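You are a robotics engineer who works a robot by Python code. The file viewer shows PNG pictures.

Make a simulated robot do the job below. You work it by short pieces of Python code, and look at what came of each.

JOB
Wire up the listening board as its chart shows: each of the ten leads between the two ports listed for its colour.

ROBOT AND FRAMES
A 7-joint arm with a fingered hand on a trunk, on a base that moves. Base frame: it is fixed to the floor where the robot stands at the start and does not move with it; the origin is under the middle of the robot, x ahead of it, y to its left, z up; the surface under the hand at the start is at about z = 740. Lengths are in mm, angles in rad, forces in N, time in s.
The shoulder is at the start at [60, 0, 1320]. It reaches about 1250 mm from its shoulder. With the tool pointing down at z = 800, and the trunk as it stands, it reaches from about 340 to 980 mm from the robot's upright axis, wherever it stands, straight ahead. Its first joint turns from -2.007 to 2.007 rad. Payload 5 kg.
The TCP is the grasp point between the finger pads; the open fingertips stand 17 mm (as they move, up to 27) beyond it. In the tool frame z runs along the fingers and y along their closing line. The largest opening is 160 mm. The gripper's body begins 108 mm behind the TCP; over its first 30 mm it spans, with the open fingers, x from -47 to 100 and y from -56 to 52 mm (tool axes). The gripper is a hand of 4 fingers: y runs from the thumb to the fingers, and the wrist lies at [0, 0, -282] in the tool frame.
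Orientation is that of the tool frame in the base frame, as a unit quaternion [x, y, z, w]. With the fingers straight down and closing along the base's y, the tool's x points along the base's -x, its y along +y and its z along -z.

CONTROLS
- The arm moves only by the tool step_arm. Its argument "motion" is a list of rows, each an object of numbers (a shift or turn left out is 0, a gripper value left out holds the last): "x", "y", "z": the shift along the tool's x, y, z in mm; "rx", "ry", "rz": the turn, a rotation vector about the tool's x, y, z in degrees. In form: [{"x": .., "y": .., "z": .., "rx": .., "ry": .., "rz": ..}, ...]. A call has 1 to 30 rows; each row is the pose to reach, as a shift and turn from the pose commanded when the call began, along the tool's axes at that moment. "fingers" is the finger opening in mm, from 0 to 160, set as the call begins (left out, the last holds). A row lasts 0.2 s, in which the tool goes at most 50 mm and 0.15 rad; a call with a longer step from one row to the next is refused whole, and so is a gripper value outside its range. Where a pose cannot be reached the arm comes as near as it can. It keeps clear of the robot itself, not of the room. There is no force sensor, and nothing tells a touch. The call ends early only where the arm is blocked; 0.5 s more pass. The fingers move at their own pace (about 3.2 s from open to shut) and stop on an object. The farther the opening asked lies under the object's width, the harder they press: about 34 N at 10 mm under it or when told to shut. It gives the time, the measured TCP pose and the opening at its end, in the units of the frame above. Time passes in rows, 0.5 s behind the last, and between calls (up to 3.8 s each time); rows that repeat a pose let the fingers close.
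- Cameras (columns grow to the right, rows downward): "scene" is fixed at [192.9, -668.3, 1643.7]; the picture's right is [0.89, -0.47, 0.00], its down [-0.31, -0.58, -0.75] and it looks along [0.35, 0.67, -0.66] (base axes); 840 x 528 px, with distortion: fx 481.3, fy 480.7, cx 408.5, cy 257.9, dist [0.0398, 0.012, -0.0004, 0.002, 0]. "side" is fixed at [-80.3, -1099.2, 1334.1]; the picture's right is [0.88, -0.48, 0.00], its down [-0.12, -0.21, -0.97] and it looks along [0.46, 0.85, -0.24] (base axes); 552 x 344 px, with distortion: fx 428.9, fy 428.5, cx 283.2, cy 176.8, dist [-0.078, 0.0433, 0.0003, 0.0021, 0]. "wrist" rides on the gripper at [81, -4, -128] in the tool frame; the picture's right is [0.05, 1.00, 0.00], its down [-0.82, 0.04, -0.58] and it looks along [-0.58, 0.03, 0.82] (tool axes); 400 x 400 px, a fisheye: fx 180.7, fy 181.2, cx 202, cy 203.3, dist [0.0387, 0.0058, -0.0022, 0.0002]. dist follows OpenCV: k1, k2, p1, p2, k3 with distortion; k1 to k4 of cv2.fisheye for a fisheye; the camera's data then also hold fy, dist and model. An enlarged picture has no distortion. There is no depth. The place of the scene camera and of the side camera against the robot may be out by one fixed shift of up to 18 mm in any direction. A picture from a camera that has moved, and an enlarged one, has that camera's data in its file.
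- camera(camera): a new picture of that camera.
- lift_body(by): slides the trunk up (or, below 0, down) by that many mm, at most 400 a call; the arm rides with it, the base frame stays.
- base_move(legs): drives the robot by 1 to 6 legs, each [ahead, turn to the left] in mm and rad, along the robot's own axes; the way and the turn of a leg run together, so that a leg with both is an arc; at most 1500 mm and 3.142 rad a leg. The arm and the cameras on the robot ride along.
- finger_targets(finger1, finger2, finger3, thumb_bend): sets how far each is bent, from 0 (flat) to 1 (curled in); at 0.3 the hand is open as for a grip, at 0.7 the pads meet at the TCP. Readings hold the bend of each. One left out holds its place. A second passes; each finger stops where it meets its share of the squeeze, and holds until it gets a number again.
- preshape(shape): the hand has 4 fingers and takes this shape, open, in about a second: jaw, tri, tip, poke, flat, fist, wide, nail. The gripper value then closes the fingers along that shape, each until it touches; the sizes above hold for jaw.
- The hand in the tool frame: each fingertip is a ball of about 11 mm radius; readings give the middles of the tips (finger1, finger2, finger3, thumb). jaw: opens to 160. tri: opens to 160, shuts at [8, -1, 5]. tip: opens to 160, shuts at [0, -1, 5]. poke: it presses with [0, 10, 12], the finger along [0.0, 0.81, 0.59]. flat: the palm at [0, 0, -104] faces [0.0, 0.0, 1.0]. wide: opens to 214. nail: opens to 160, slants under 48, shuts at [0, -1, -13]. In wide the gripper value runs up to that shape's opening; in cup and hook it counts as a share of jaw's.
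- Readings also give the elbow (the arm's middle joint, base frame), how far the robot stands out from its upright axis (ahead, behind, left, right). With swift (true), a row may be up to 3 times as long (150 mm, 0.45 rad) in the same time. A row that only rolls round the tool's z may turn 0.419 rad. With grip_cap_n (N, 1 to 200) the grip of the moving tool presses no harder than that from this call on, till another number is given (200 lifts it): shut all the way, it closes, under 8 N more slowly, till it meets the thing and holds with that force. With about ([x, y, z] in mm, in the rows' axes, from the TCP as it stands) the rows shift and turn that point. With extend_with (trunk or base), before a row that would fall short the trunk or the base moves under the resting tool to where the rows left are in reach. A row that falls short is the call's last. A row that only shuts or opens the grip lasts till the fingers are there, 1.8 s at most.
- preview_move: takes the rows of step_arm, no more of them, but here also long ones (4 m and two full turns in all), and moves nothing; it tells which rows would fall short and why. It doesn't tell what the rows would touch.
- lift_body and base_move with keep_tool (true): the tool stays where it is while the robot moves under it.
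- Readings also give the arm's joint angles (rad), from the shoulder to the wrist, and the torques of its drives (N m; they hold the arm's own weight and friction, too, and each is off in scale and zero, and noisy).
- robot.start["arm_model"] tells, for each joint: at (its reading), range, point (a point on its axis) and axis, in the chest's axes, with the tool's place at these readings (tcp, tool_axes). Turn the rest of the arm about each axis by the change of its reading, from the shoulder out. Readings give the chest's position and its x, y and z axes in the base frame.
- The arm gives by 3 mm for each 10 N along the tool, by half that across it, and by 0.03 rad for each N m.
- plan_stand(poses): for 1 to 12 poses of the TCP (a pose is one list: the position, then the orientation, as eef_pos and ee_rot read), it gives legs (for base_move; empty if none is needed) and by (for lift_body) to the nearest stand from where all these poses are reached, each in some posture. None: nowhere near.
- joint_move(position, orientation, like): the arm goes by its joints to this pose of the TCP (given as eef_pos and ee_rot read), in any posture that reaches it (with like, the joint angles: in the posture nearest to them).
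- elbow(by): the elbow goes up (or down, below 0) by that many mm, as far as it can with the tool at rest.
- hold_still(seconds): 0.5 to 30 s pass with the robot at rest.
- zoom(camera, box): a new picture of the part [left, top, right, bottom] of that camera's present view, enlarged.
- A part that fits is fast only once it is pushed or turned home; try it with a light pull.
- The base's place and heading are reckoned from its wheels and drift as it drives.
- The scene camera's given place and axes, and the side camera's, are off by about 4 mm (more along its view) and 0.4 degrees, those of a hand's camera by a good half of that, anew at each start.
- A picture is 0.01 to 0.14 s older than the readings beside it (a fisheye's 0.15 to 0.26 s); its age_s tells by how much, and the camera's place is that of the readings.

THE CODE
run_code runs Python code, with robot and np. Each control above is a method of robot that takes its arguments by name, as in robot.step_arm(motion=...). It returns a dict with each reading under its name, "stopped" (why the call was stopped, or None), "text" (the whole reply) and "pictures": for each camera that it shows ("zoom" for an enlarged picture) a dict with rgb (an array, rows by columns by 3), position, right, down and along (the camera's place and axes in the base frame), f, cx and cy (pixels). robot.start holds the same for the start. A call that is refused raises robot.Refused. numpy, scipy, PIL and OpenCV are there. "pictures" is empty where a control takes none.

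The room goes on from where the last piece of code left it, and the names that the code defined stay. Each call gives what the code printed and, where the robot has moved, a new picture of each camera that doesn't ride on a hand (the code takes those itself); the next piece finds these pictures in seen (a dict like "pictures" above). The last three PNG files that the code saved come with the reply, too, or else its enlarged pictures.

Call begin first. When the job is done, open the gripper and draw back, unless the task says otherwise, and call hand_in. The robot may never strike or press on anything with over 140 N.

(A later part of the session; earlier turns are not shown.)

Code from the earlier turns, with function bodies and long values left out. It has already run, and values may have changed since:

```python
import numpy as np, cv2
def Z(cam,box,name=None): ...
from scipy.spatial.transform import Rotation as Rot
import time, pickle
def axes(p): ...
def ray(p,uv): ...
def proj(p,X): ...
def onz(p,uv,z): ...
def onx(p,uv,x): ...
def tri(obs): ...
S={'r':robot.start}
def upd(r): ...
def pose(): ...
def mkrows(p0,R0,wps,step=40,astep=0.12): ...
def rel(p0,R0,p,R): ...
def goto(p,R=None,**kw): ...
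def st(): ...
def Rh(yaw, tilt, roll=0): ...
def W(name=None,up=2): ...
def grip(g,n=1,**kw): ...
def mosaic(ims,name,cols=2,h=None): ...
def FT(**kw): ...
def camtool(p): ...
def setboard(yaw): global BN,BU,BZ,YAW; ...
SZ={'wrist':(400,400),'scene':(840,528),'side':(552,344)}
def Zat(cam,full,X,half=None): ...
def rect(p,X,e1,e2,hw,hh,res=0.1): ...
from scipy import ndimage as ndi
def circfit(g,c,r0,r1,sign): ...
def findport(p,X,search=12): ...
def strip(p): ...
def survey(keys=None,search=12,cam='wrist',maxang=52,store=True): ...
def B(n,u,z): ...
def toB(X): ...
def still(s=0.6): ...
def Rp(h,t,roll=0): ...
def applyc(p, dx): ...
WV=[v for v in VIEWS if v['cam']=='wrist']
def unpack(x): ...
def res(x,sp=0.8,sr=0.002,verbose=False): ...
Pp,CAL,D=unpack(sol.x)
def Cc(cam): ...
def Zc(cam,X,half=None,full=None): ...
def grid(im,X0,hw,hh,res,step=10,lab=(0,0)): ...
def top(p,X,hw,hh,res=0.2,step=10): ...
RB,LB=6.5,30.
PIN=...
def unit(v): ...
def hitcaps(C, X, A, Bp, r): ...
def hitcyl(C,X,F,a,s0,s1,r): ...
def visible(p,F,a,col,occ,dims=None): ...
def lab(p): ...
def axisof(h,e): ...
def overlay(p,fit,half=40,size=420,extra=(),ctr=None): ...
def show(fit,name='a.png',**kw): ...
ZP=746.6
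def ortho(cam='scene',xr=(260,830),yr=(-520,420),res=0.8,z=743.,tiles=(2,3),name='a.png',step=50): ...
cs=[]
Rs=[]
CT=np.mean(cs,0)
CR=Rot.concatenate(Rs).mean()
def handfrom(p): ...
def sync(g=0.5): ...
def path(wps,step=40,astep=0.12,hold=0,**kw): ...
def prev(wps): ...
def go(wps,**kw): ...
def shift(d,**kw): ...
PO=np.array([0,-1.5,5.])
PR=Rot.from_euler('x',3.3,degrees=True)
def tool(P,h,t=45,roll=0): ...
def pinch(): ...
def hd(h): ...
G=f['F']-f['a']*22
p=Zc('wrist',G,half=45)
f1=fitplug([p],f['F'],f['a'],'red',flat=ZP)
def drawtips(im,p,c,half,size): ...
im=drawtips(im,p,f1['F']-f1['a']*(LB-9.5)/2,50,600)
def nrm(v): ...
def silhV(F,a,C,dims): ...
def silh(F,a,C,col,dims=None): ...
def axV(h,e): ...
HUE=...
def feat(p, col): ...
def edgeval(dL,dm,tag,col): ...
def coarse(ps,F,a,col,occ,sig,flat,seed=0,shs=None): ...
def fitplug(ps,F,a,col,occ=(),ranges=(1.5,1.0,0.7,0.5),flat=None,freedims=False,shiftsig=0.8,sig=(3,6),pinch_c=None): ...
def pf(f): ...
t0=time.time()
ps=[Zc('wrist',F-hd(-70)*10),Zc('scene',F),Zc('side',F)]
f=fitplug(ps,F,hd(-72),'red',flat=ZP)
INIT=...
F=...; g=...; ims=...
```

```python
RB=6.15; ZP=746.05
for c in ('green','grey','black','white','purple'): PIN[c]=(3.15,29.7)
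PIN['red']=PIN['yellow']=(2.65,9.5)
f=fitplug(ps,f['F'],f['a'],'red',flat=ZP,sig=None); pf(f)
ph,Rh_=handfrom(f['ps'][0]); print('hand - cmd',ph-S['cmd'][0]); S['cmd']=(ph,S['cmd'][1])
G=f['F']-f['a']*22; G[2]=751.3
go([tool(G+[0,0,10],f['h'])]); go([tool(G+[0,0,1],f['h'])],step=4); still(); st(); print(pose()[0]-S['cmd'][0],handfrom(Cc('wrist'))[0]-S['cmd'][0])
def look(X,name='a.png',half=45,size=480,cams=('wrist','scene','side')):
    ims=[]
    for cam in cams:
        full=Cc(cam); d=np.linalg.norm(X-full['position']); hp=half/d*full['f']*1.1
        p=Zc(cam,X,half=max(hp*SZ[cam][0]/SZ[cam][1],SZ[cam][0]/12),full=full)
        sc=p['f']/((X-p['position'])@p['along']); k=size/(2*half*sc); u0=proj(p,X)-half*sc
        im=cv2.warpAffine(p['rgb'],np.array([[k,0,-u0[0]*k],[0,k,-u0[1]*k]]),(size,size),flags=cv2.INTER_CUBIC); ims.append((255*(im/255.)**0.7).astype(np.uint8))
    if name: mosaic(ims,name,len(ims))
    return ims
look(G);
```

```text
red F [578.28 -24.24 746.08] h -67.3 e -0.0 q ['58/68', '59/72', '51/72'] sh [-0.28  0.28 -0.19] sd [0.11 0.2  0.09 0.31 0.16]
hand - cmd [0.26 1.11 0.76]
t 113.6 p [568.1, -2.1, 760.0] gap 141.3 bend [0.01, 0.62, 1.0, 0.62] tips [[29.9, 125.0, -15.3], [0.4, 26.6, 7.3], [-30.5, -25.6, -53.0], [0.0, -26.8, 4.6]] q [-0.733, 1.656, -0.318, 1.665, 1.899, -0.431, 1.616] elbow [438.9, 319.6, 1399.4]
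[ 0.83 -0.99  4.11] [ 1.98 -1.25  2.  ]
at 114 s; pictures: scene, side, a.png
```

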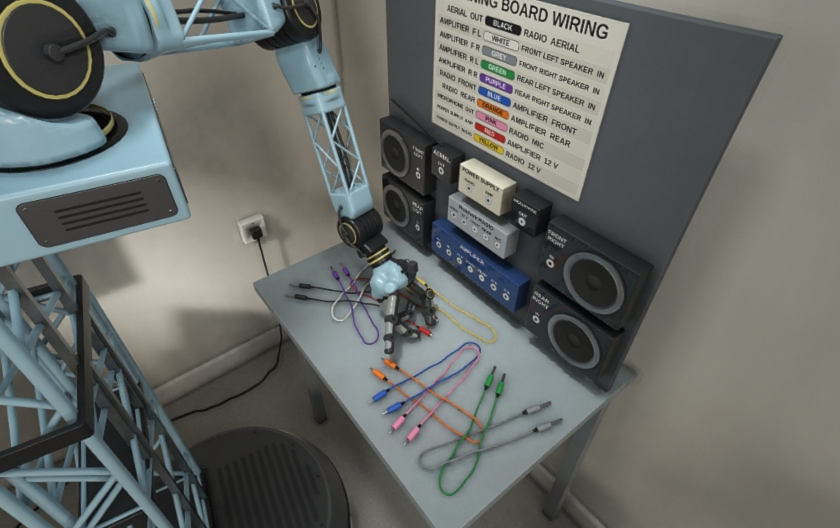

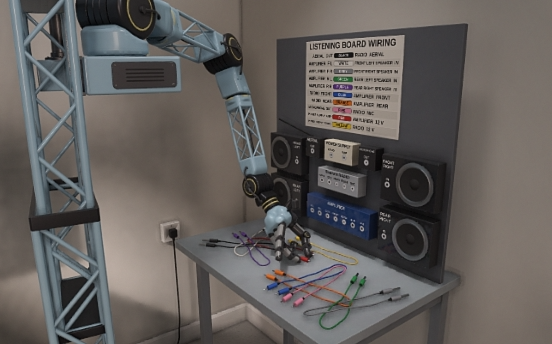

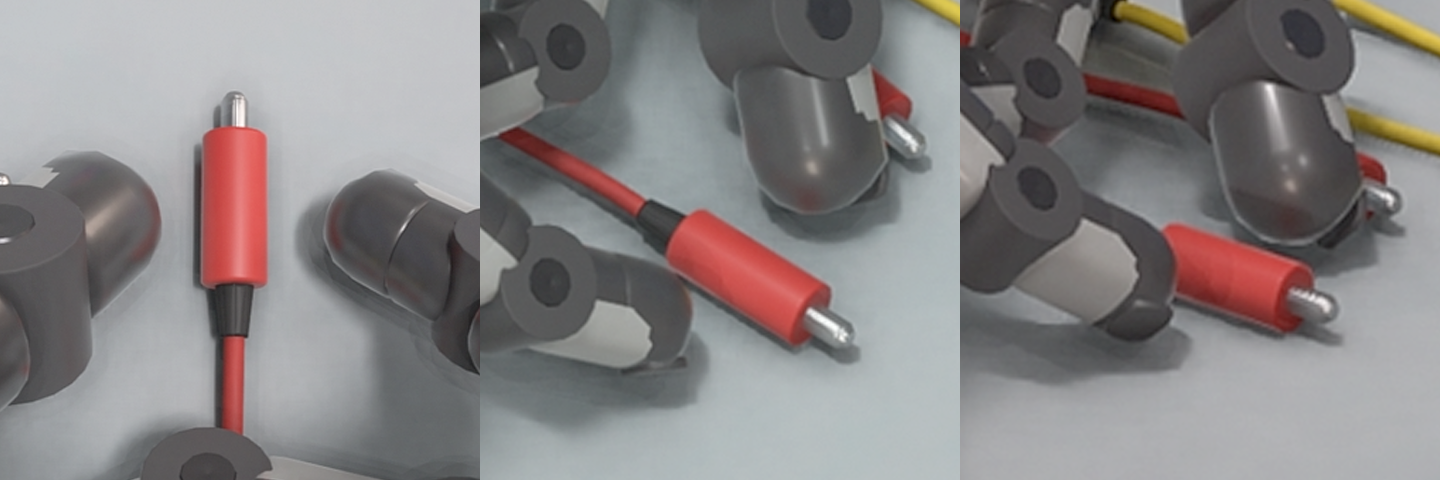

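```python
def occs(ph,R):
    t=S['r']['fingertips']; T=lambda v: ph+R.apply(np.array(v,float))
    f2=np.array(t[1]); th=np.array(t[3]); f1=np.array(t[0]); f3=np.array(t[2])
    o=[(T(f2),T(f2+[0,18,-17]),12.5),(T(f2+[0,18,-17]),T(f2+[0,32,-50]),17),(T(th+[3,0,0]),T(th+[3,-18,-17]),12.5),(T(th+[-3,0,0]),T(th+[-3,-18,-17]),12.5),(T(th+[0,-20,-20]),T(th+[0,-35,-50]),20),(T(f1),T([30,45,-100]),15)]
    if f3[1]<0: o.append((T(f3),T([-30,25,-40]),15))
    return o
def meas(col,F,a,cams=('wrist','scene','side'),name='a.png',size=420,**kw):
    F=np.array(F,float); c=F-a*(LB-PIN[col][1])/2; ps=[]
    for cam in cams:
        full=Cc(cam); half=None
        if cam=='wrist': half=max(33.4,(LB+PIN[col][1]+16)/2/np.linalg.norm(c-full['position'])*full['f'])
        ps.append(Zc(cam,c,half=half,full=full))
    ph,R=handfrom(Cc('wrist')); f=fitplug(ps,F,a,col,occ=occs(ph,R),**kw)
    if cams[0]=='wrist':
        ph,R=handfrom(f['ps'][0]); f['hand']=(ph,R); Rq=R*PR; Pc=ph+R.apply(PO); f['Pc']=Pc
        f['Fl']=R.inv().apply(f['F']-ph); f['al']=R.inv().apply(f['a'])
        d=Pc-f['F']; yy=Rq.apply([0,1,0]); up=np.cross(yy,f['a']); up=unit(up)*np.sign(up@Rq.apply([0.7,0,-0.7])); al=Rq.inv().apply(f['a'])
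        f['inh']='back %.1f above %.1f lat %.1f tilt %.1f yaw %.1f'%(-d@f['a'],d@up,d@yy,np.degrees(np.arctan2(al[2],al[0])),np.degrees(np.arcsin(al[1])))
    if name: show(f,name,size=size)
    return f
g=meas('red',f['F'],f['a'],sig=(1,3),flat=ZP,shiftsig=1.5); pf(g); print(g['Pc'],g['inh'],g['hand'][0]-S['cmd'][0],S['r']['joint torques'])
FT(finger2=0.69,thumb_bend=0.69); st(); still(); 
g=meas('red',f['F'],f['a'],sig=(1,3),name='b.png'); pf(g); print(g['Pc'],g['inh'],g['hand'][0]-S['cmd'][0]); print(S['r']['text'])
```

```text
red F [578.26 -24.19 746.06] h -67.4 e -0.0 q ['57/66', '55/69', '37/58'] sh [-0.68 -0.03  0.11] sd [0.11 0.19 0.09 0.31 0.16]
[571.12  -5.22 754.44] back 20.3 above 8.4 lat -0.9 tilt 45.3 yaw 0.4 [ 1.29 -1.27  2.11] [-0.6, -34.37, -5.59, 1.36, -0.18, -0.25, 0.03]
t 114.8 p [570.0, 0.2, 760.1] gap 129.2 bend [0.01, 0.69, 1.0, 0.7] tips [[29.9, 125.0, -15.3], [0.3, 12.9, 7.1], [-30.5, -25.6, -53.0], [0.4, -15.4, 5.1]] q [-0.733, 1.655, -0.316, 1.665, 1.899, -0.431, 1.614] elbow [438.9, 319.6, 1399.4]
red F [577.66 -24.16 745.93] h -68.0 e -0.8 q ['34/42', '33/48', '29/49'] sh [-0.87 -0.19 -0.06] sd [0.21 0.32 0.3  0.67 0.95]
[571.41  -4.04 755.43] back 21.1 above 9.2 lat -2.2 tilt 46.0 yaw 1.1 [ 1.58 -0.1   3.1 ]
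t: 115.4
eef_pos: [570.0, 0.2, 760.1]
ee_rot: [0.763, -0.52, 0.308, 0.231]
finger_gap: 129.2
shape: fingers
bend: [0.01, 0.7, 1.0, 0.7]
fingertips: [[29.9, 125.0, -15.3], [-0.4, 11.1, 4.8], [-30.5, -25.6, -53.0], [0.4, -15.4, 5.1]]
joint angles: [-0.733, 1.655, -0.316, 1.665, 1.899, -0.431, 1.614]
joint torques: [0.99, -33.45, -6.07, 2.28, 0.13, -0.01, 0.0]
elbow: [437.2, 323.2, 1396.6]
trunk travel left (down, up): [-834.0, 156.0]
robot x, y, heading: [-0.9, -0.4, 0.003]
stands out: [630.0, 310.0, 415.0, 350.0]
chest position: [-0.2, 0.3, 1479.2]
chest axes: [[1.0, 0.0, 0.0001], [0.0, 1.0, -0.0003], [-0.0001, 0.0003, 1.0]]
at 115 s; pictures: scene, side, a.png, b.png
```

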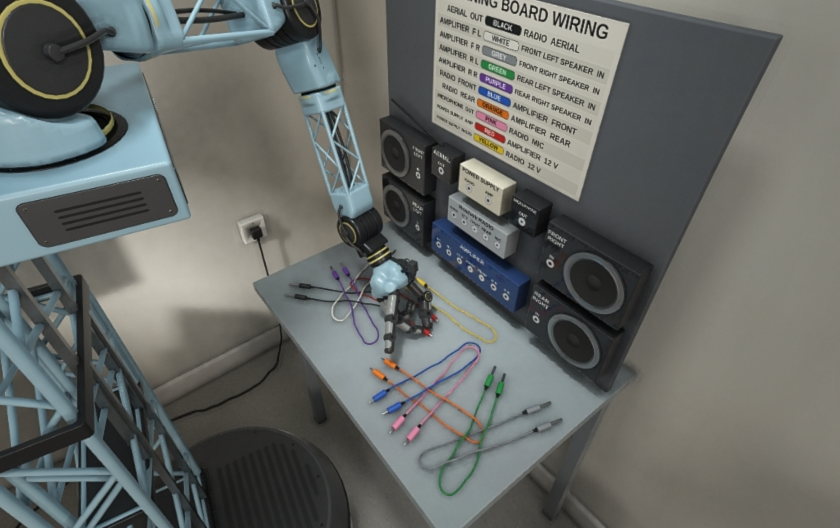

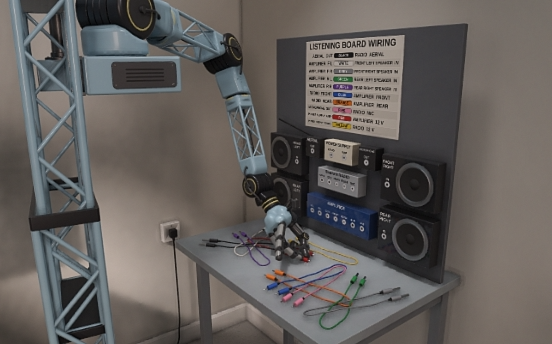

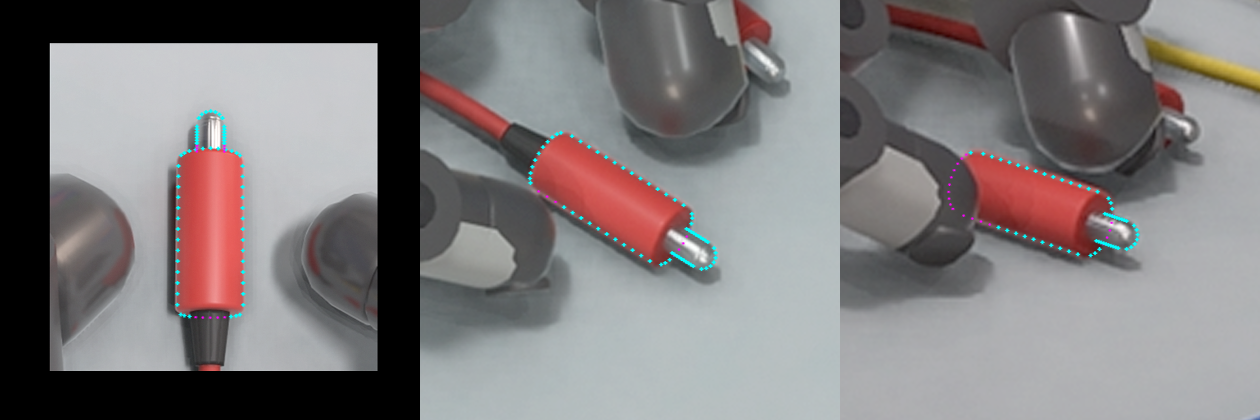

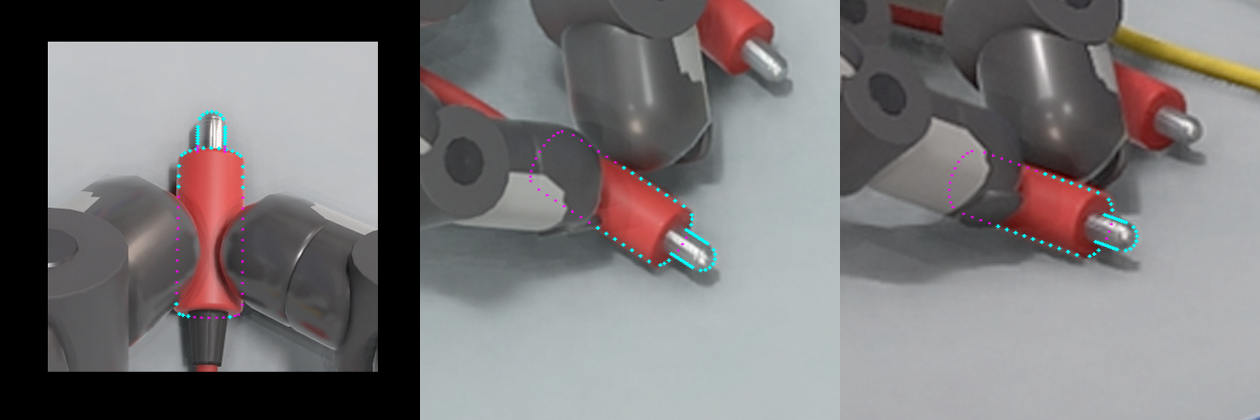

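```python
shift([0,0,25],step=5); still(); st()
look(pinch());
```

```text
t 117.4 p [567.8, -1.5, 781.9] gap 126.5 bend [0.01, 0.69, 1.0, 0.7] tips [[29.9, 125.0, -15.3], [0.5, 11.8, 7.2], [-30.5, -25.6, -53.0], [-0.5, -11.0, 5.7]] q [-0.738, 1.613, -0.323, 1.717, 1.883, -0.419, 1.62] elbow [439.1, 322.6, 1416.0]
at 117 s; pictures: scene, side, a.png
```

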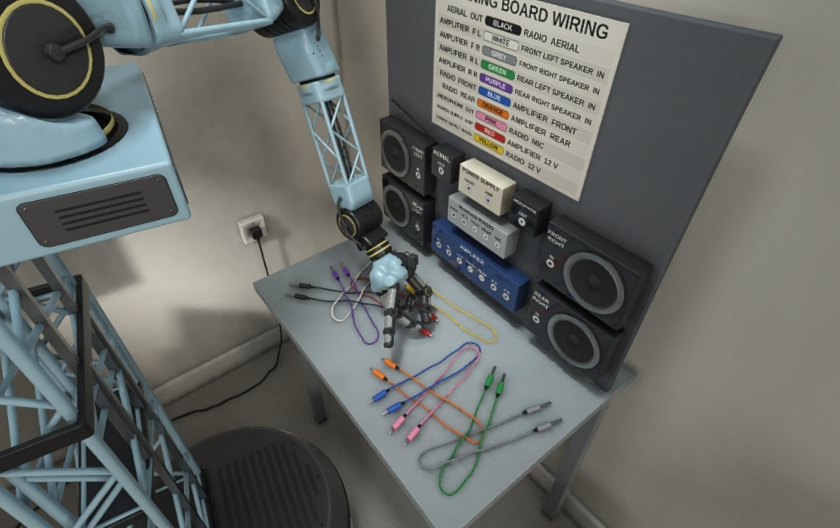

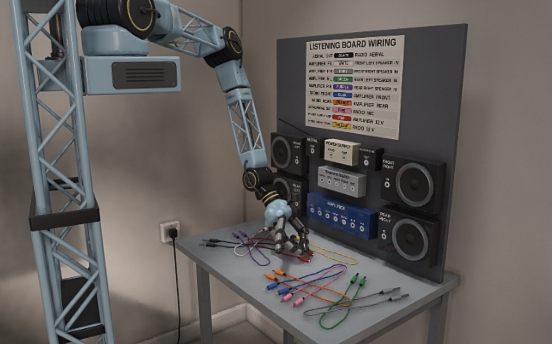

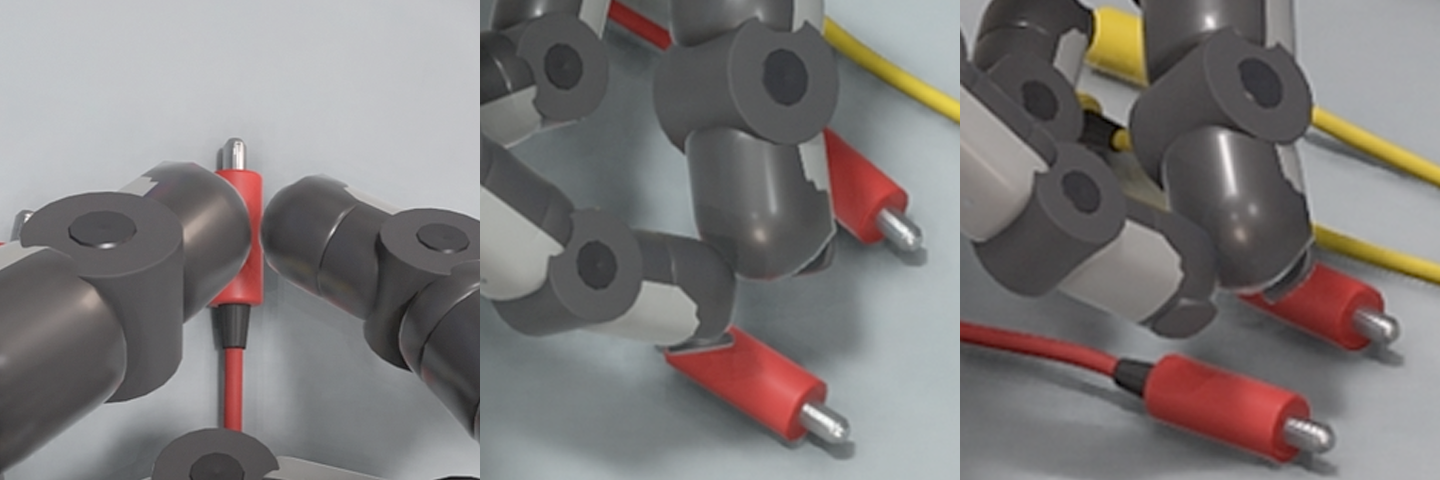

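```python
FT(finger2=0.62,thumb_bend=0.62)
SC=Cc('scene')['position']; Pq=np.array([470,-60,900.]); d=unit(SC-Pq); hq=np.degrees(np.arctan2(d[1],d[0])); tq=np.degrees(np.arcsin(d[2])); print(hq,tq)
go([tool(pinch()+[0,0,110],-67),(Pq,Rp(hq,tq))]); still(); sync(1)
def profile():
    ph,R=handfrom(Cc('wrist')); X=ph+R.apply([0,0,-15]); p=Zc('scene',X); im=rect(p,X,R.apply([0,1,0]),R.apply([0,0,1]),60,40,0.15); im=(255*(im/255.)**0.6).astype(np.uint8)
    for y in range(-60,61,10):
        for z in range(-50,21,10): cv2.drawMarker(im,(int((y+60)/0.15),int((z+15+40)/0.15)),(255,255,0) if (y,z)!=(0,0) else (255,0,0),cv2.MARKER_CROSS,5,1)
    for i in (1,3):
        t=S['r']['fingertips'][i]; cv2.circle(im,(int((t[1]+60)/0.15),int((t[2]+55)/0.15)),int(11/0.15),(0,255,255),1)
    return im
ims=[]
for sh,g_ in (('tip',12),('nail',12),('nail',30),('nail',0)):
    if sh!=S['r']['shape']: upd(robot.preshape(shape=sh))
    for _ in range(3): grip(g_,1)
    still(); st(); ims.append(profile())
mosaic(ims,'a.png',2)
```

```text
-115.18839445622265 48.063215992907836
t 125.8 p [474.9, -61.6, 901.2] gap 11.3 bend [0.01, 0.67, 0.01, 0.67] tips [[30.2, 125.0, -14.8], [-0.6, 17.2, 5.3], [-30.1, 125.1, -14.7], [0.1, -18.8, 3.8]] q [-0.372, 1.351, -0.126, 1.843, 2.402, -0.723, 1.497] elbow [524.7, 174.4, 1549.1]
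t 131.9 p [474.9, -61.6, 901.2] gap 11.6 bend [0.0, 0.72, 0.01, 0.58] tips [[30.2, 125.0, -14.8], [-0.1, 17.7, -12.1], [-30.3, 125.2, -14.8], [0.4, -19.2, -14.3]] q [-0.372, 1.351, -0.126, 1.843, 2.402, -0.723, 1.497] elbow [524.7, 174.4, 1549.1]
t 134.1 p [474.9, -61.6, 901.2] gap 29.0 bend [0.0, 0.68, 0.01, 0.52] tips [[30.2, 125.0, -14.8], [0.1, 26.5, -11.7], [-30.3, 125.2, -14.8], [0.2, -27.8, -14.6]] q [-0.372, 1.351, -0.126, 1.843, 2.402, -0.723, 1.497] elbow [524.7, 174.4, 1549.1]
t 138.0 p [474.9, -61.6, 901.2] gap 0.0 bend [0.18, 0.76, 0.27, 0.86] tips [[30.4, 103.0, 1.3], [0.2, 5.6, -12.3], [-29.7, 95.0, 4.0], [0.2, -10.8, -14.6]] q [-0.372, 1.351, -0.126, 1.843, 2.402, -0.723, 1.497] elbow [524.7, 174.4, 1549.1]
at 138 s; pictures: scene, side, a.png
```

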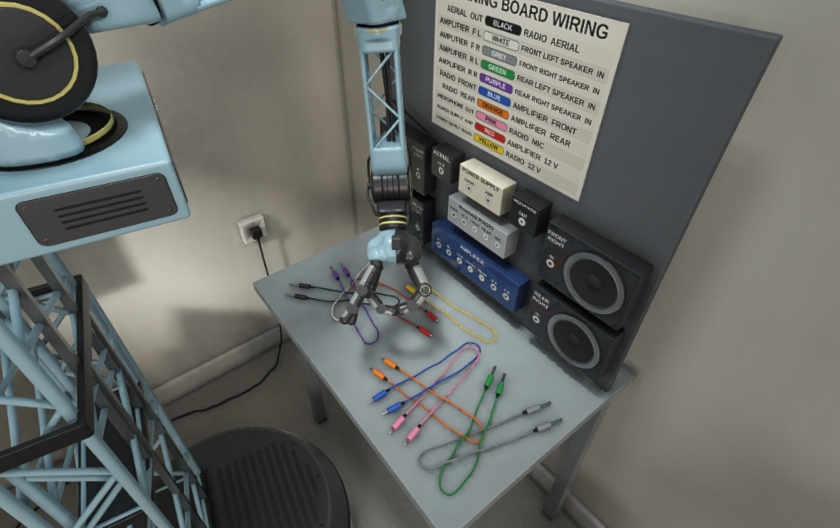

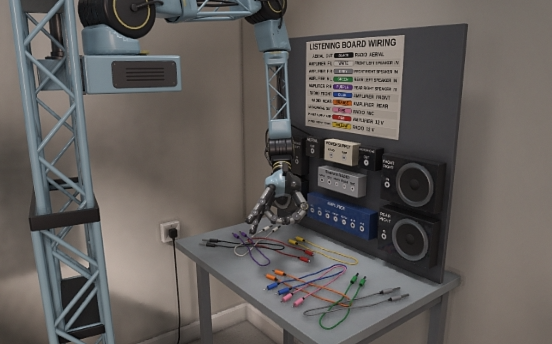

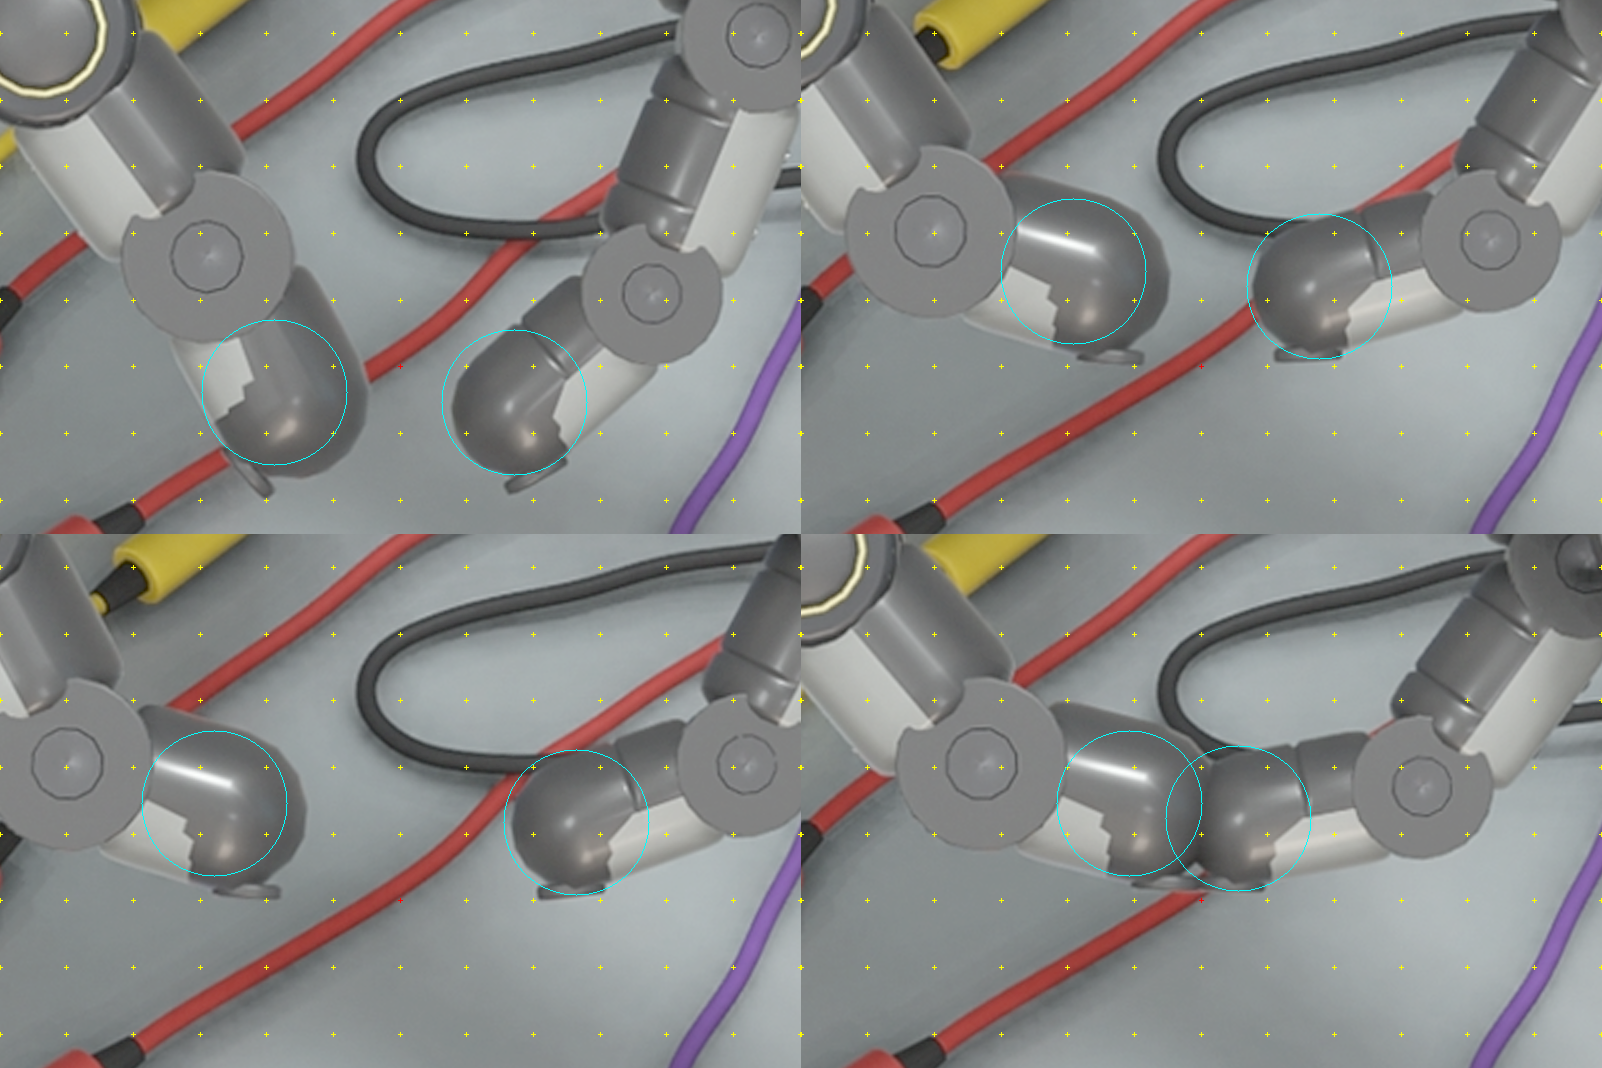

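```python
for _ in range(2): grip(24,1)
st()
F=g['F'].copy(); F[2]=ZP; h=-67.5
def ntool(P,h,t=0,roll=0):
    R=Rp(h,t,roll); return np.array(P,float)-R.apply([0,-0.3,-13]),R
G=F-hd(h)*22; G[2]=752
go([ntool(G+[0,0,100],h),ntool(G+[0,0,25],h)]); still(); print(sync())
g=meas('red',F,hd(h),flat=ZP,sig=(2,4),name='b.png'); pf(g); print(g['hand'][0]-S['cmd'][0]); S['cmd']=(g['hand'][0],S['cmd'][1])
F=g['F']; h=g['h']; G=F-hd(h)*22; G[2]=752
for dz in (3,0,-1.5):
    go([ntool(G+[0,0,dz],h)],step=8); still(); g=meas('red',F,hd(h),flat=ZP,sig=None,name=None); print(dz,g['hand'][0],g['hand'][0]-S['cmd'][0],g['Fl'],S['r']['joint torques'])
st(); ims=look(G,None)
grip(0,1,grip_cap_n=5); st(); grip(0,1); st(); still()
ims+=look(G,None); mosaic(ims,'a.png',3)
```

```text
t 139.5 p [474.9, -61.6, 901.2] gap 23.0 bend [0.01, 0.69, 0.02, 0.54] tips [[30.3, 124.7, -15.3], [0.2, 22.7, -11.1], [-29.8, 122.9, -15.6], [-0.9, -24.5, -13.4]] q [-0.372, 1.351, -0.126, 1.843, 2.402, -0.723, 1.497] elbow [524.7, 174.4, 1549.1]
(array([-2.37,  1.11, -1.74]), array([ 0.38, -0.17,  0.02]))
red F [577.4  -25.19 746.06] h -67.0 e -0.0 q ['68/72', '52/60', '48/72'] sh [-0.1  -0.11 -0.26] sd [0.13 0.21 0.09 0.33 0.16]
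[-1.69  0.21 -0.86]
3 [569.01  -5.66 744.79] [ 0.46 -0.61  2.79] [21.19 -0.14 -1.21] [-0.14, -36.69, -6.85, 0.66, -0.01, -0.57, 0.18]
0 [569.67  -5.43 744.17] [ 1.13 -0.37  5.17] [21.22  0.81 -1.8 ] [-0.54, -32.73, -4.42, 0.85, 0.28, 0.02, 0.26]
-1.5 [571.31  -5.59 744.19] [ 2.76 -0.53  6.69] [20.46  2.11 -1.81] [-0.26, -32.52, -4.61, -0.1, -0.3, -0.59, 0.26]
t 149.3 p [571.8, -4.7, 744.3] gap 23.8 bend [0.01, 0.69, 0.01, 0.54] tips [[30.2, 124.4, -13.9], [0.2, 22.7, -11.1], [-28.9, 124.7, -15.5], [0.1, -25.8, -14.1]] q [-0.316, 1.52, -0.332, 1.759, 1.997, 0.361, 1.021] elbow [539.7, 142.3, 1463.2]
t 151.1 p [569.7, -3.8, 743.6] gap 3.5 bend [0.09, 0.73, 0.09, 0.87] tips [[30.3, 115.9, -8.2], [0.5, 12.2, -11.4], [-29.1, 115.2, -8.1], [-0.1, -16.9, -14.2]] q [-0.312, 1.518, -0.325, 1.758, 1.976, 0.351, 1.035] elbow [539.5, 142.0, 1467.0]
t 151.6 p [567.8, -5.3, 744.7] gap 3.3 bend [0.1, 0.74, 0.14, 0.87] tips [[29.4, 113.5, -6.3], [0.5, 12.2, -11.4], [-30.3, 111.4, -5.3], [-0.1, -16.9, -14.2]] q [-0.302, 1.513, -0.314, 1.754, 1.941, 0.333, 1.059] elbow [543.0, 136.9, 1465.2]
at 152 s; pictures: scene, side, b.png, a.png
```

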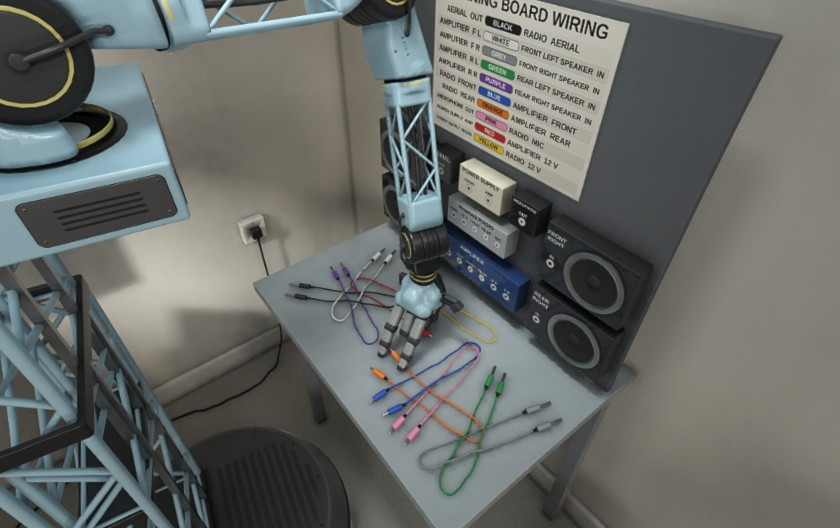

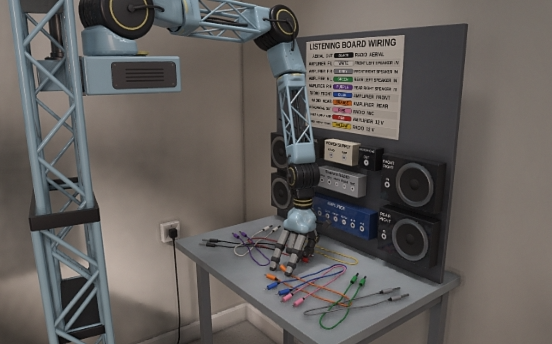

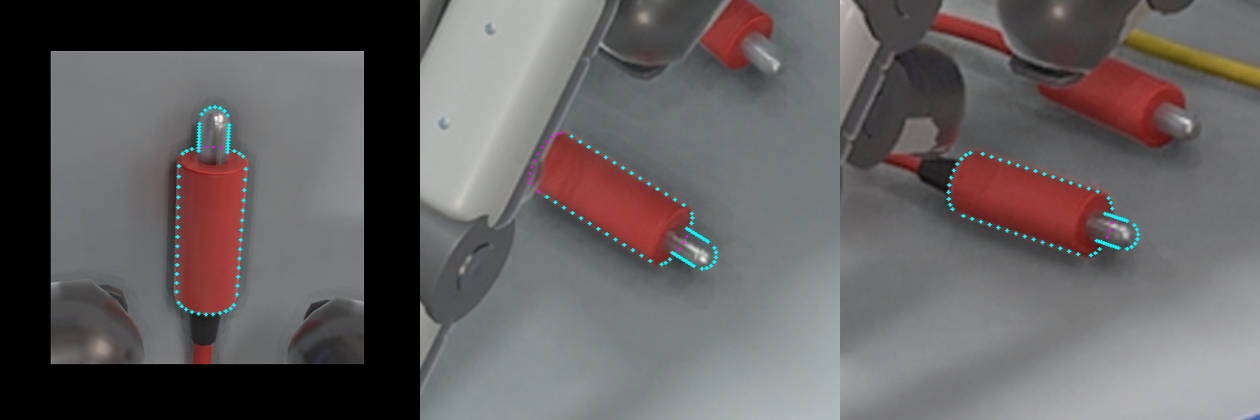

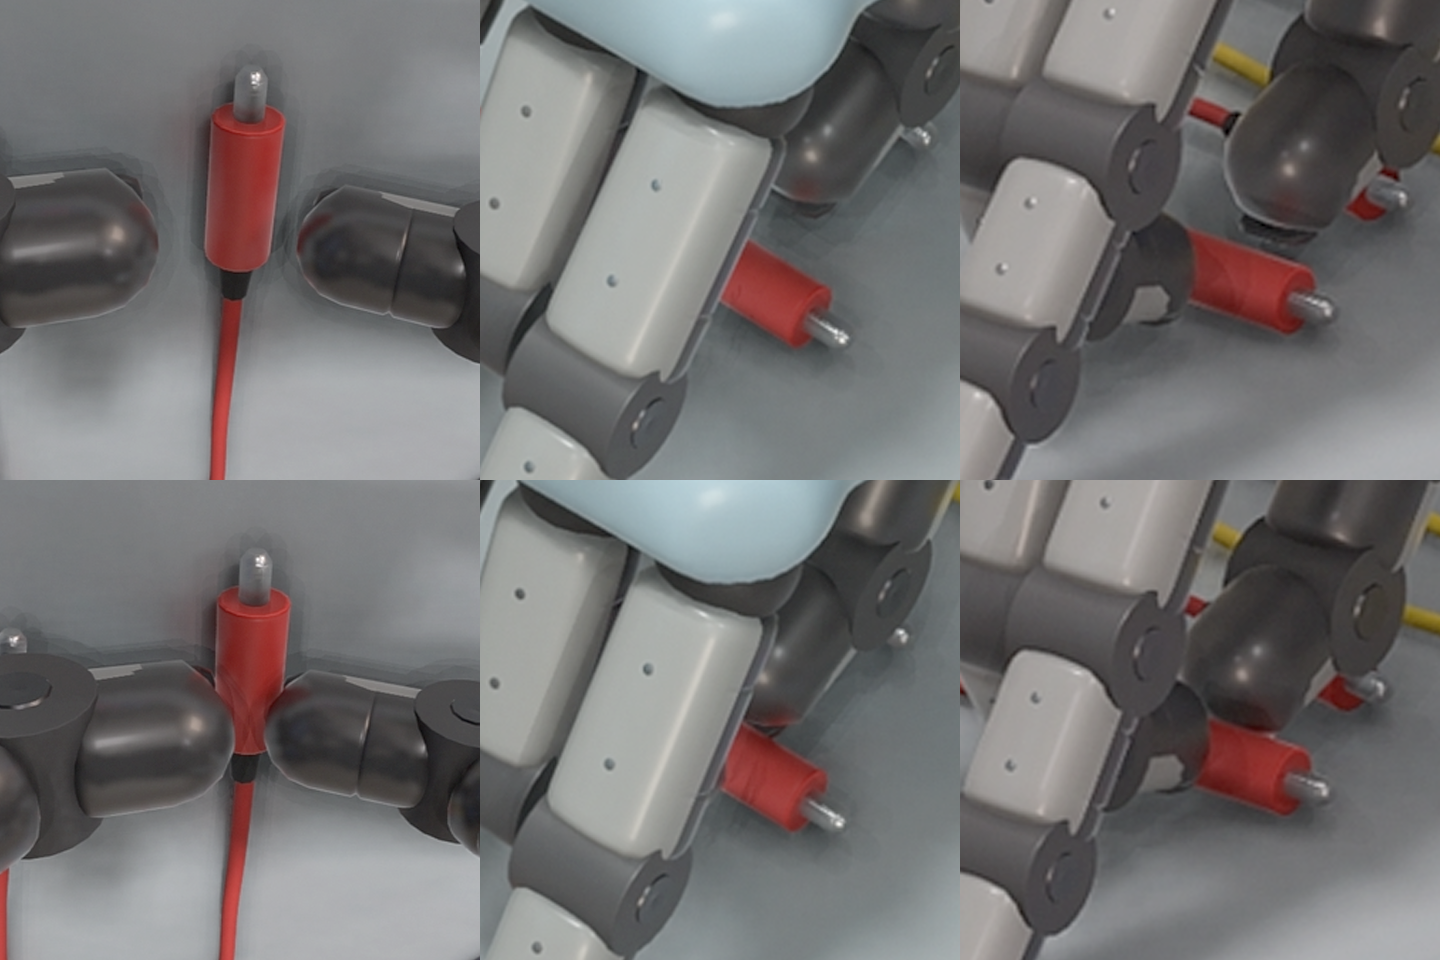

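```python
shift([0,0,35],step=8); still(); st()
ims=look(pinch()+[0,0,10],None)+look(np.array([450,-60,760]),None,half=70,cams=('scene','side')); mosaic(ims,'a.png',3)
```

```text
t 154.4 p [569.0, -4.7, 776.2] gap 3.0 bend [0.15, 0.74, 0.22, 0.59] tips [[30.2, 108.5, -0.7], [0.0, 10.8, -11.3], [-29.5, 101.0, 2.0], [-0.1, -16.9, -14.2]] q [-0.302, 1.443, -0.316, 1.819, 1.904, 0.33, 1.077] elbow [543.8, 138.2, 1494.8]
at 154 s; pictures: scene, side, a.png
```

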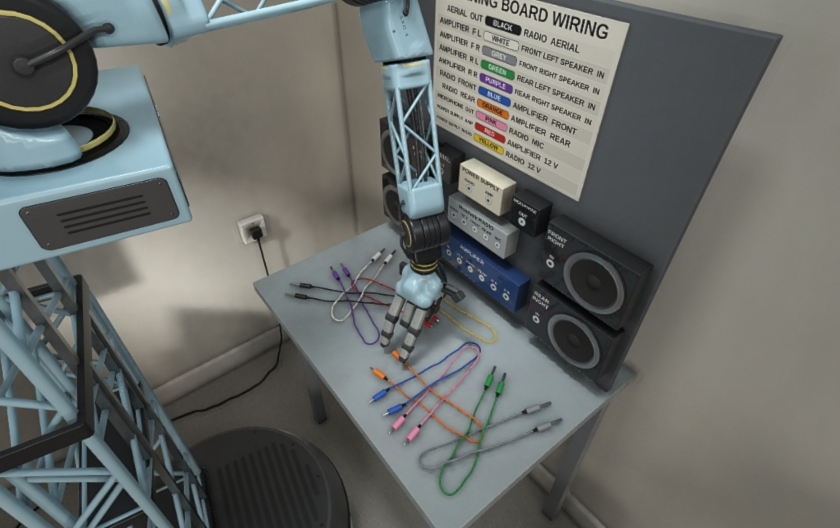

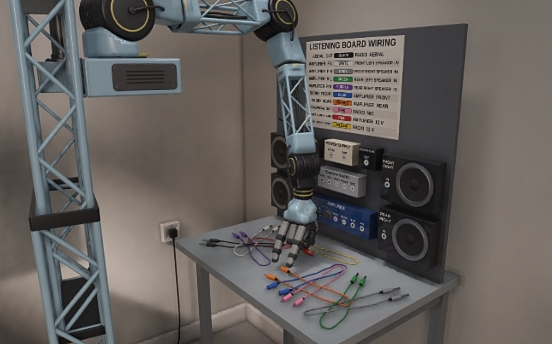

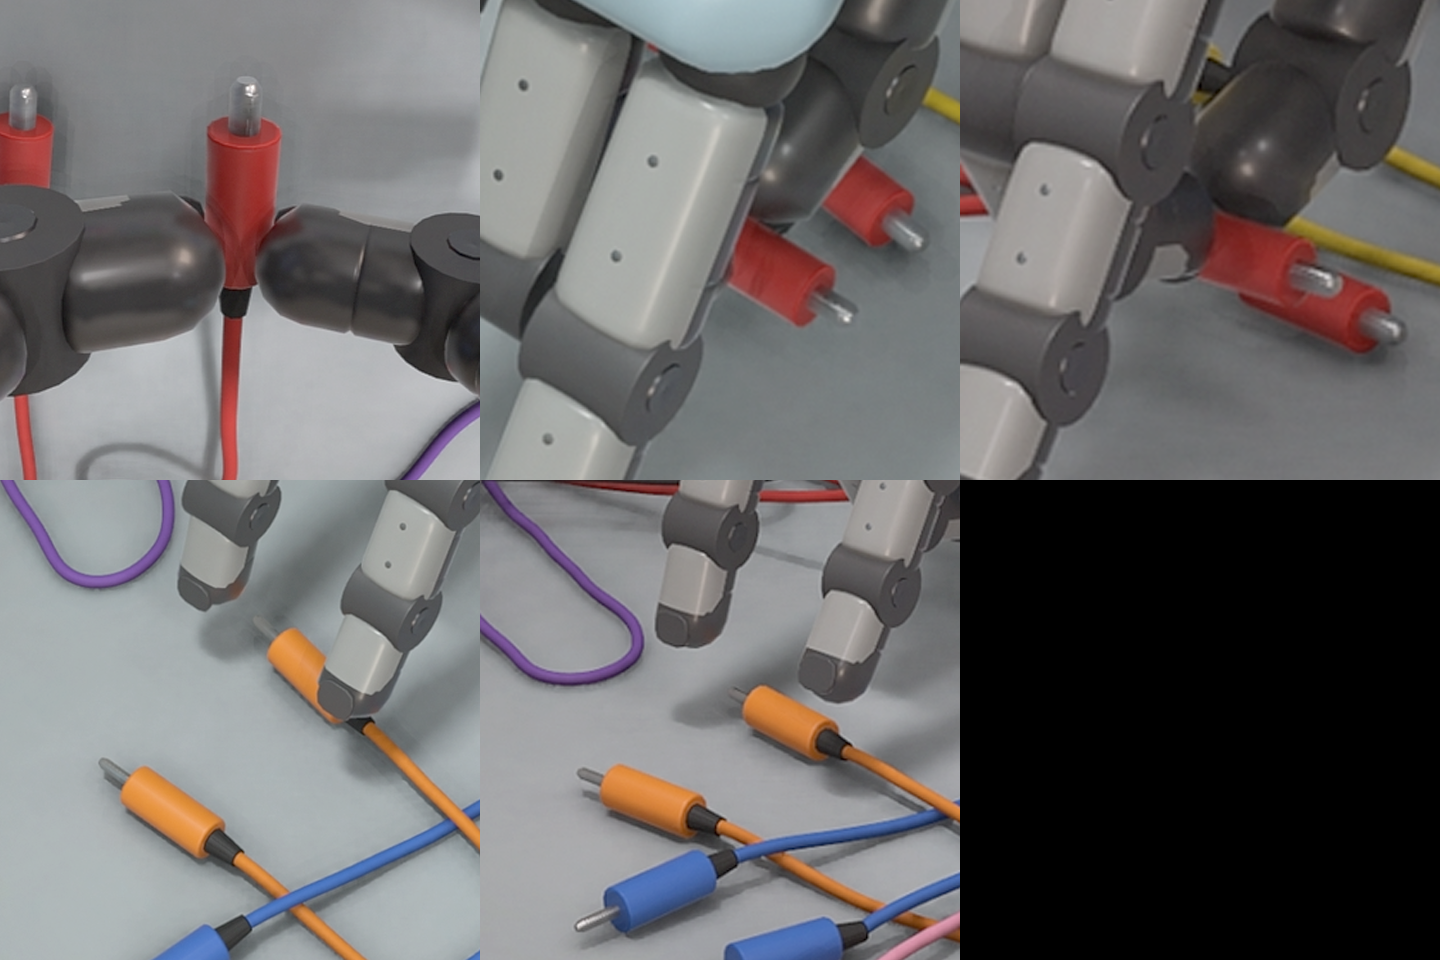

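```python
def inhand(col,Fl,al,**kw):
    ph,R=handfrom(Cc('wrist')); f=meas(col,ph+R.apply(Fl),R.apply(al),**kw); a=f['al']; Fl=f['Fl']; c=Fl-a*Fl[0]/a[0]
    print('Fl',Fl,'tilt %.1f yaw %.1f'%(np.degrees(np.arctan2(a[2],a[0])),np.degrees(np.arcsin(a[1]))),'at x=0:',c,'q',f['q'],'sh',f['sh']); return f
g=inhand('red',[22,-2,-3],[1,0,0],sig=(2,5),name='a.png')
for cap in (10,20,34):
    grip(0,3,grip_cap_n=cap); still(); st(); g=inhand('red',g['Fl'],g['al'],sig=(1,4),name='b.png')
```

```text
Fl [22.01 -2.21 -2.46] tilt 1.5 yaw -0.2 at x=0: [ 0.   -2.14 -3.04] q ['47/50', '34/42', '27/49'] sh [ 0.09  0.43 -0.01]
t 155.7 p [569.0, -4.7, 776.1] gap 2.4 bend [0.17, 0.74, 0.26, 0.59] tips [[29.6, 106.0, 0.5], [0.0, 10.8, -11.3], [-30.3, 95.5, 4.4], [-0.8, -16.6, -13.7]] q [-0.302, 1.443, -0.316, 1.819, 1.904, 0.33, 1.077] elbow [543.8, 138.2, 1494.8]
Fl [22.06 -2.23 -2.31] tilt 1.4 yaw -0.3 at x=0: [ 0.   -2.11 -2.86] q ['47/50', '32/40', '29/48'] sh [-0.04  0.43  0.03]
t 157.0 p [569.0, -4.7, 776.0] gap 1.2 bend [0.19, 0.74, 0.27, 0.59] tips [[30.4, 101.9, 2.5], [0.0, 10.8, -11.3], [-30.2, 95.2, 4.8], [-0.8, -16.6, -13.7]] q [-0.302, 1.443, -0.316, 1.819, 1.904, 0.33, 1.077] elbow [543.8, 138.2, 1494.8]
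Fl [22.04 -2.41 -1.96] tilt 1.3 yaw -0.4 at x=0: [ 0.   -2.26 -2.45] q ['47/50', '32/41', '26/49'] sh [0.03 0.47 0.07]
t 158.4 p [569.0, -4.7, 776.0] gap 0.0 bend [0.19, 0.74, 0.27, 0.59] tips [[30.4, 101.9, 2.5], [0.0, 10.8, -11.3], [-29.4, 95.5, 3.4], [-0.3, -17.0, -11.8]] q [-0.302, 1.443, -0.316, 1.819, 1.904, 0.33, 1.077] elbow [543.8, 138.2, 1494.8]
Fl [22.   -2.59 -1.57] tilt 1.3 yaw -0.4 at x=0: [ 0.   -2.43 -2.07] q ['47/49', '31/39', '27/49'] sh [0.07 0.44 0.12]
at 158 s; pictures: scene, side, a.png, b.png
```

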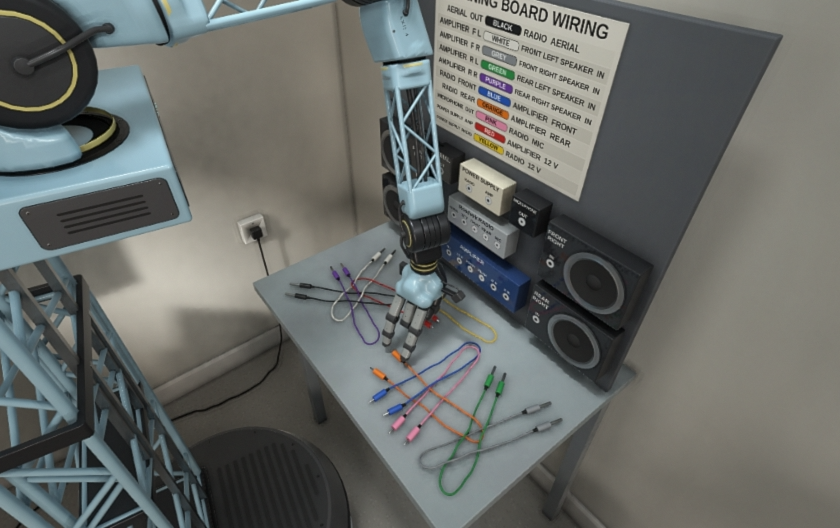

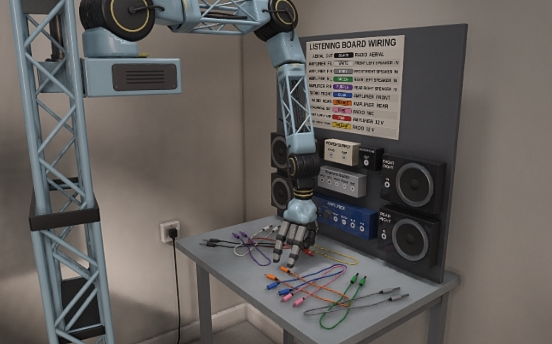

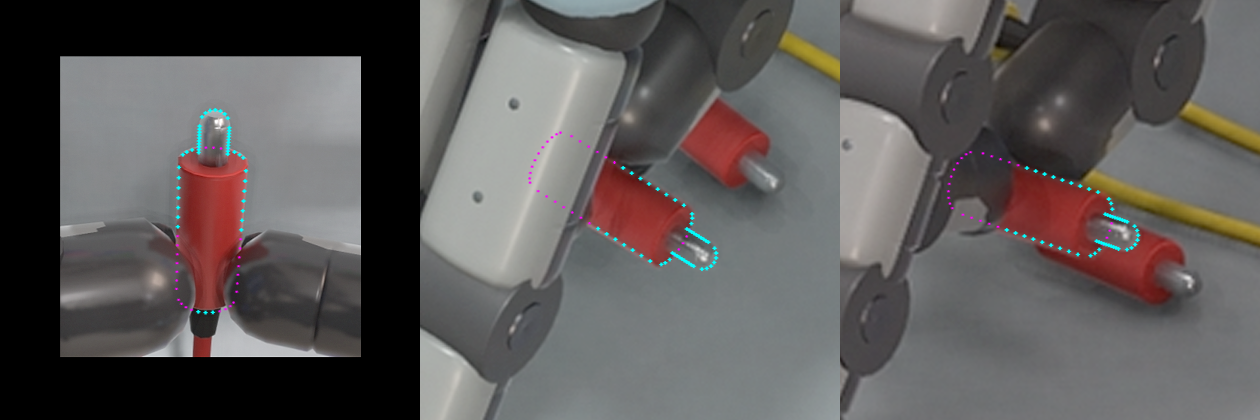

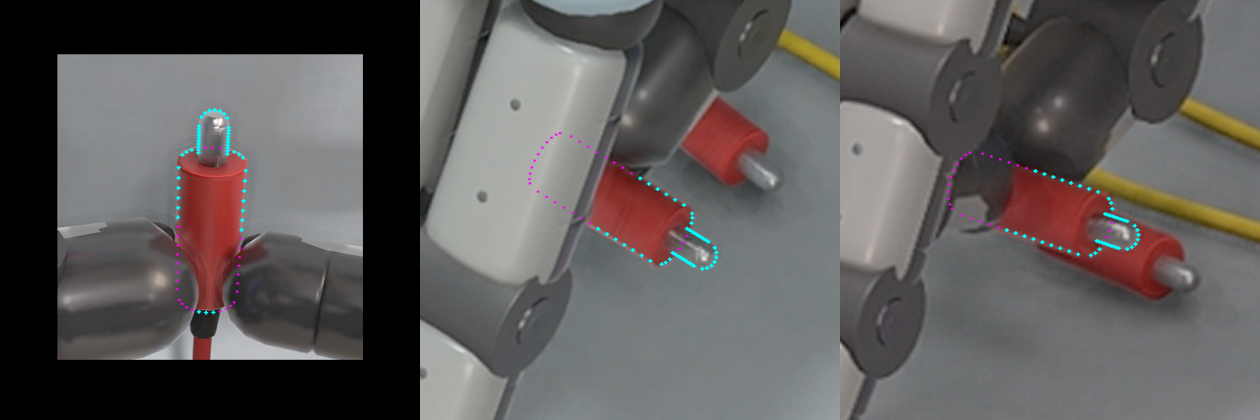

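```python
for _ in range(2):
    FT(finger1=0,finger3=0); st()
still(); g=inhand('red',g['Fl'],g['al'],sig=(1,4),name='a.png')
grip(1,3,grip_cap_n=20); st(); still(2); st()
g=inhand('red',g['Fl'],g['al'],sig=(1,4),name='b.png'); print(S['r']['shape'])
```

```text
t 159.4 p [569.0, -4.7, 776.0] gap 109.4 bend [0.18, 0.74, 0.01, 0.6] tips [[29.6, 103.2, 0.3], [-0.6, 11.4, -10.1], [-29.4, 124.2, -14.5], [-0.3, -17.0, -11.8]] q [-0.302, 1.443, -0.316, 1.819, 1.904, 0.33, 1.077] elbow [543.8, 138.2, 1494.8]
t 160.3 p [569.0, -4.7, 776.0] gap 111.1 bend [0.16, 0.74, 0.0, 0.6] tips [[30.6, 105.4, 0.1], [-0.6, 11.4, -10.1], [-30.4, 125.4, -15.0], [-0.3, -17.0, -11.8]] q [-0.302, 1.443, -0.316, 1.819, 1.906, 0.33, 1.077] elbow [543.8, 138.2, 1494.8]
Fl [22.   -2.24 -1.2 ] tilt 1.6 yaw -0.4 at x=0: [ 0.   -2.08 -1.8 ] q ['47/50', '33/42', '30/51'] sh [0.14 0.43 0.06]
t 162.2 p [569.0, -4.7, 776.0] gap 0.0 bend [0.2, 0.74, 0.21, 0.6] tips [[29.9, 103.0, 1.3], [-0.6, 11.4, -10.1], [-30.1, 101.7, 1.4], [-0.3, -17.0, -11.8]] q [-0.302, 1.443, -0.316, 1.819, 1.906, 0.33, 1.077] elbow [543.8, 138.2, 1494.8]
t 164.2 p [569.0, -4.7, 776.0] gap 0.0 bend [0.27, 0.74, 0.27, 0.6] tips [[29.8, 94.3, 5.2], [-0.6, 11.4, -10.1], [-29.7, 95.1, 4.1], [-0.3, -17.0, -11.8]] q [-0.302, 1.443, -0.316, 1.819, 1.904, 0.33, 1.077] elbow [543.8, 138.2, 1494.8]
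Fl [21.97 -2.18 -0.89] tilt 1.2 yaw -0.4 at x=0: [ 0.   -2.05 -1.33] q ['48/50', '33/43', '28/52'] sh [0.14 0.49 0.06]
nail
at 164 s; pictures: scene, side, a.png, b.png
```

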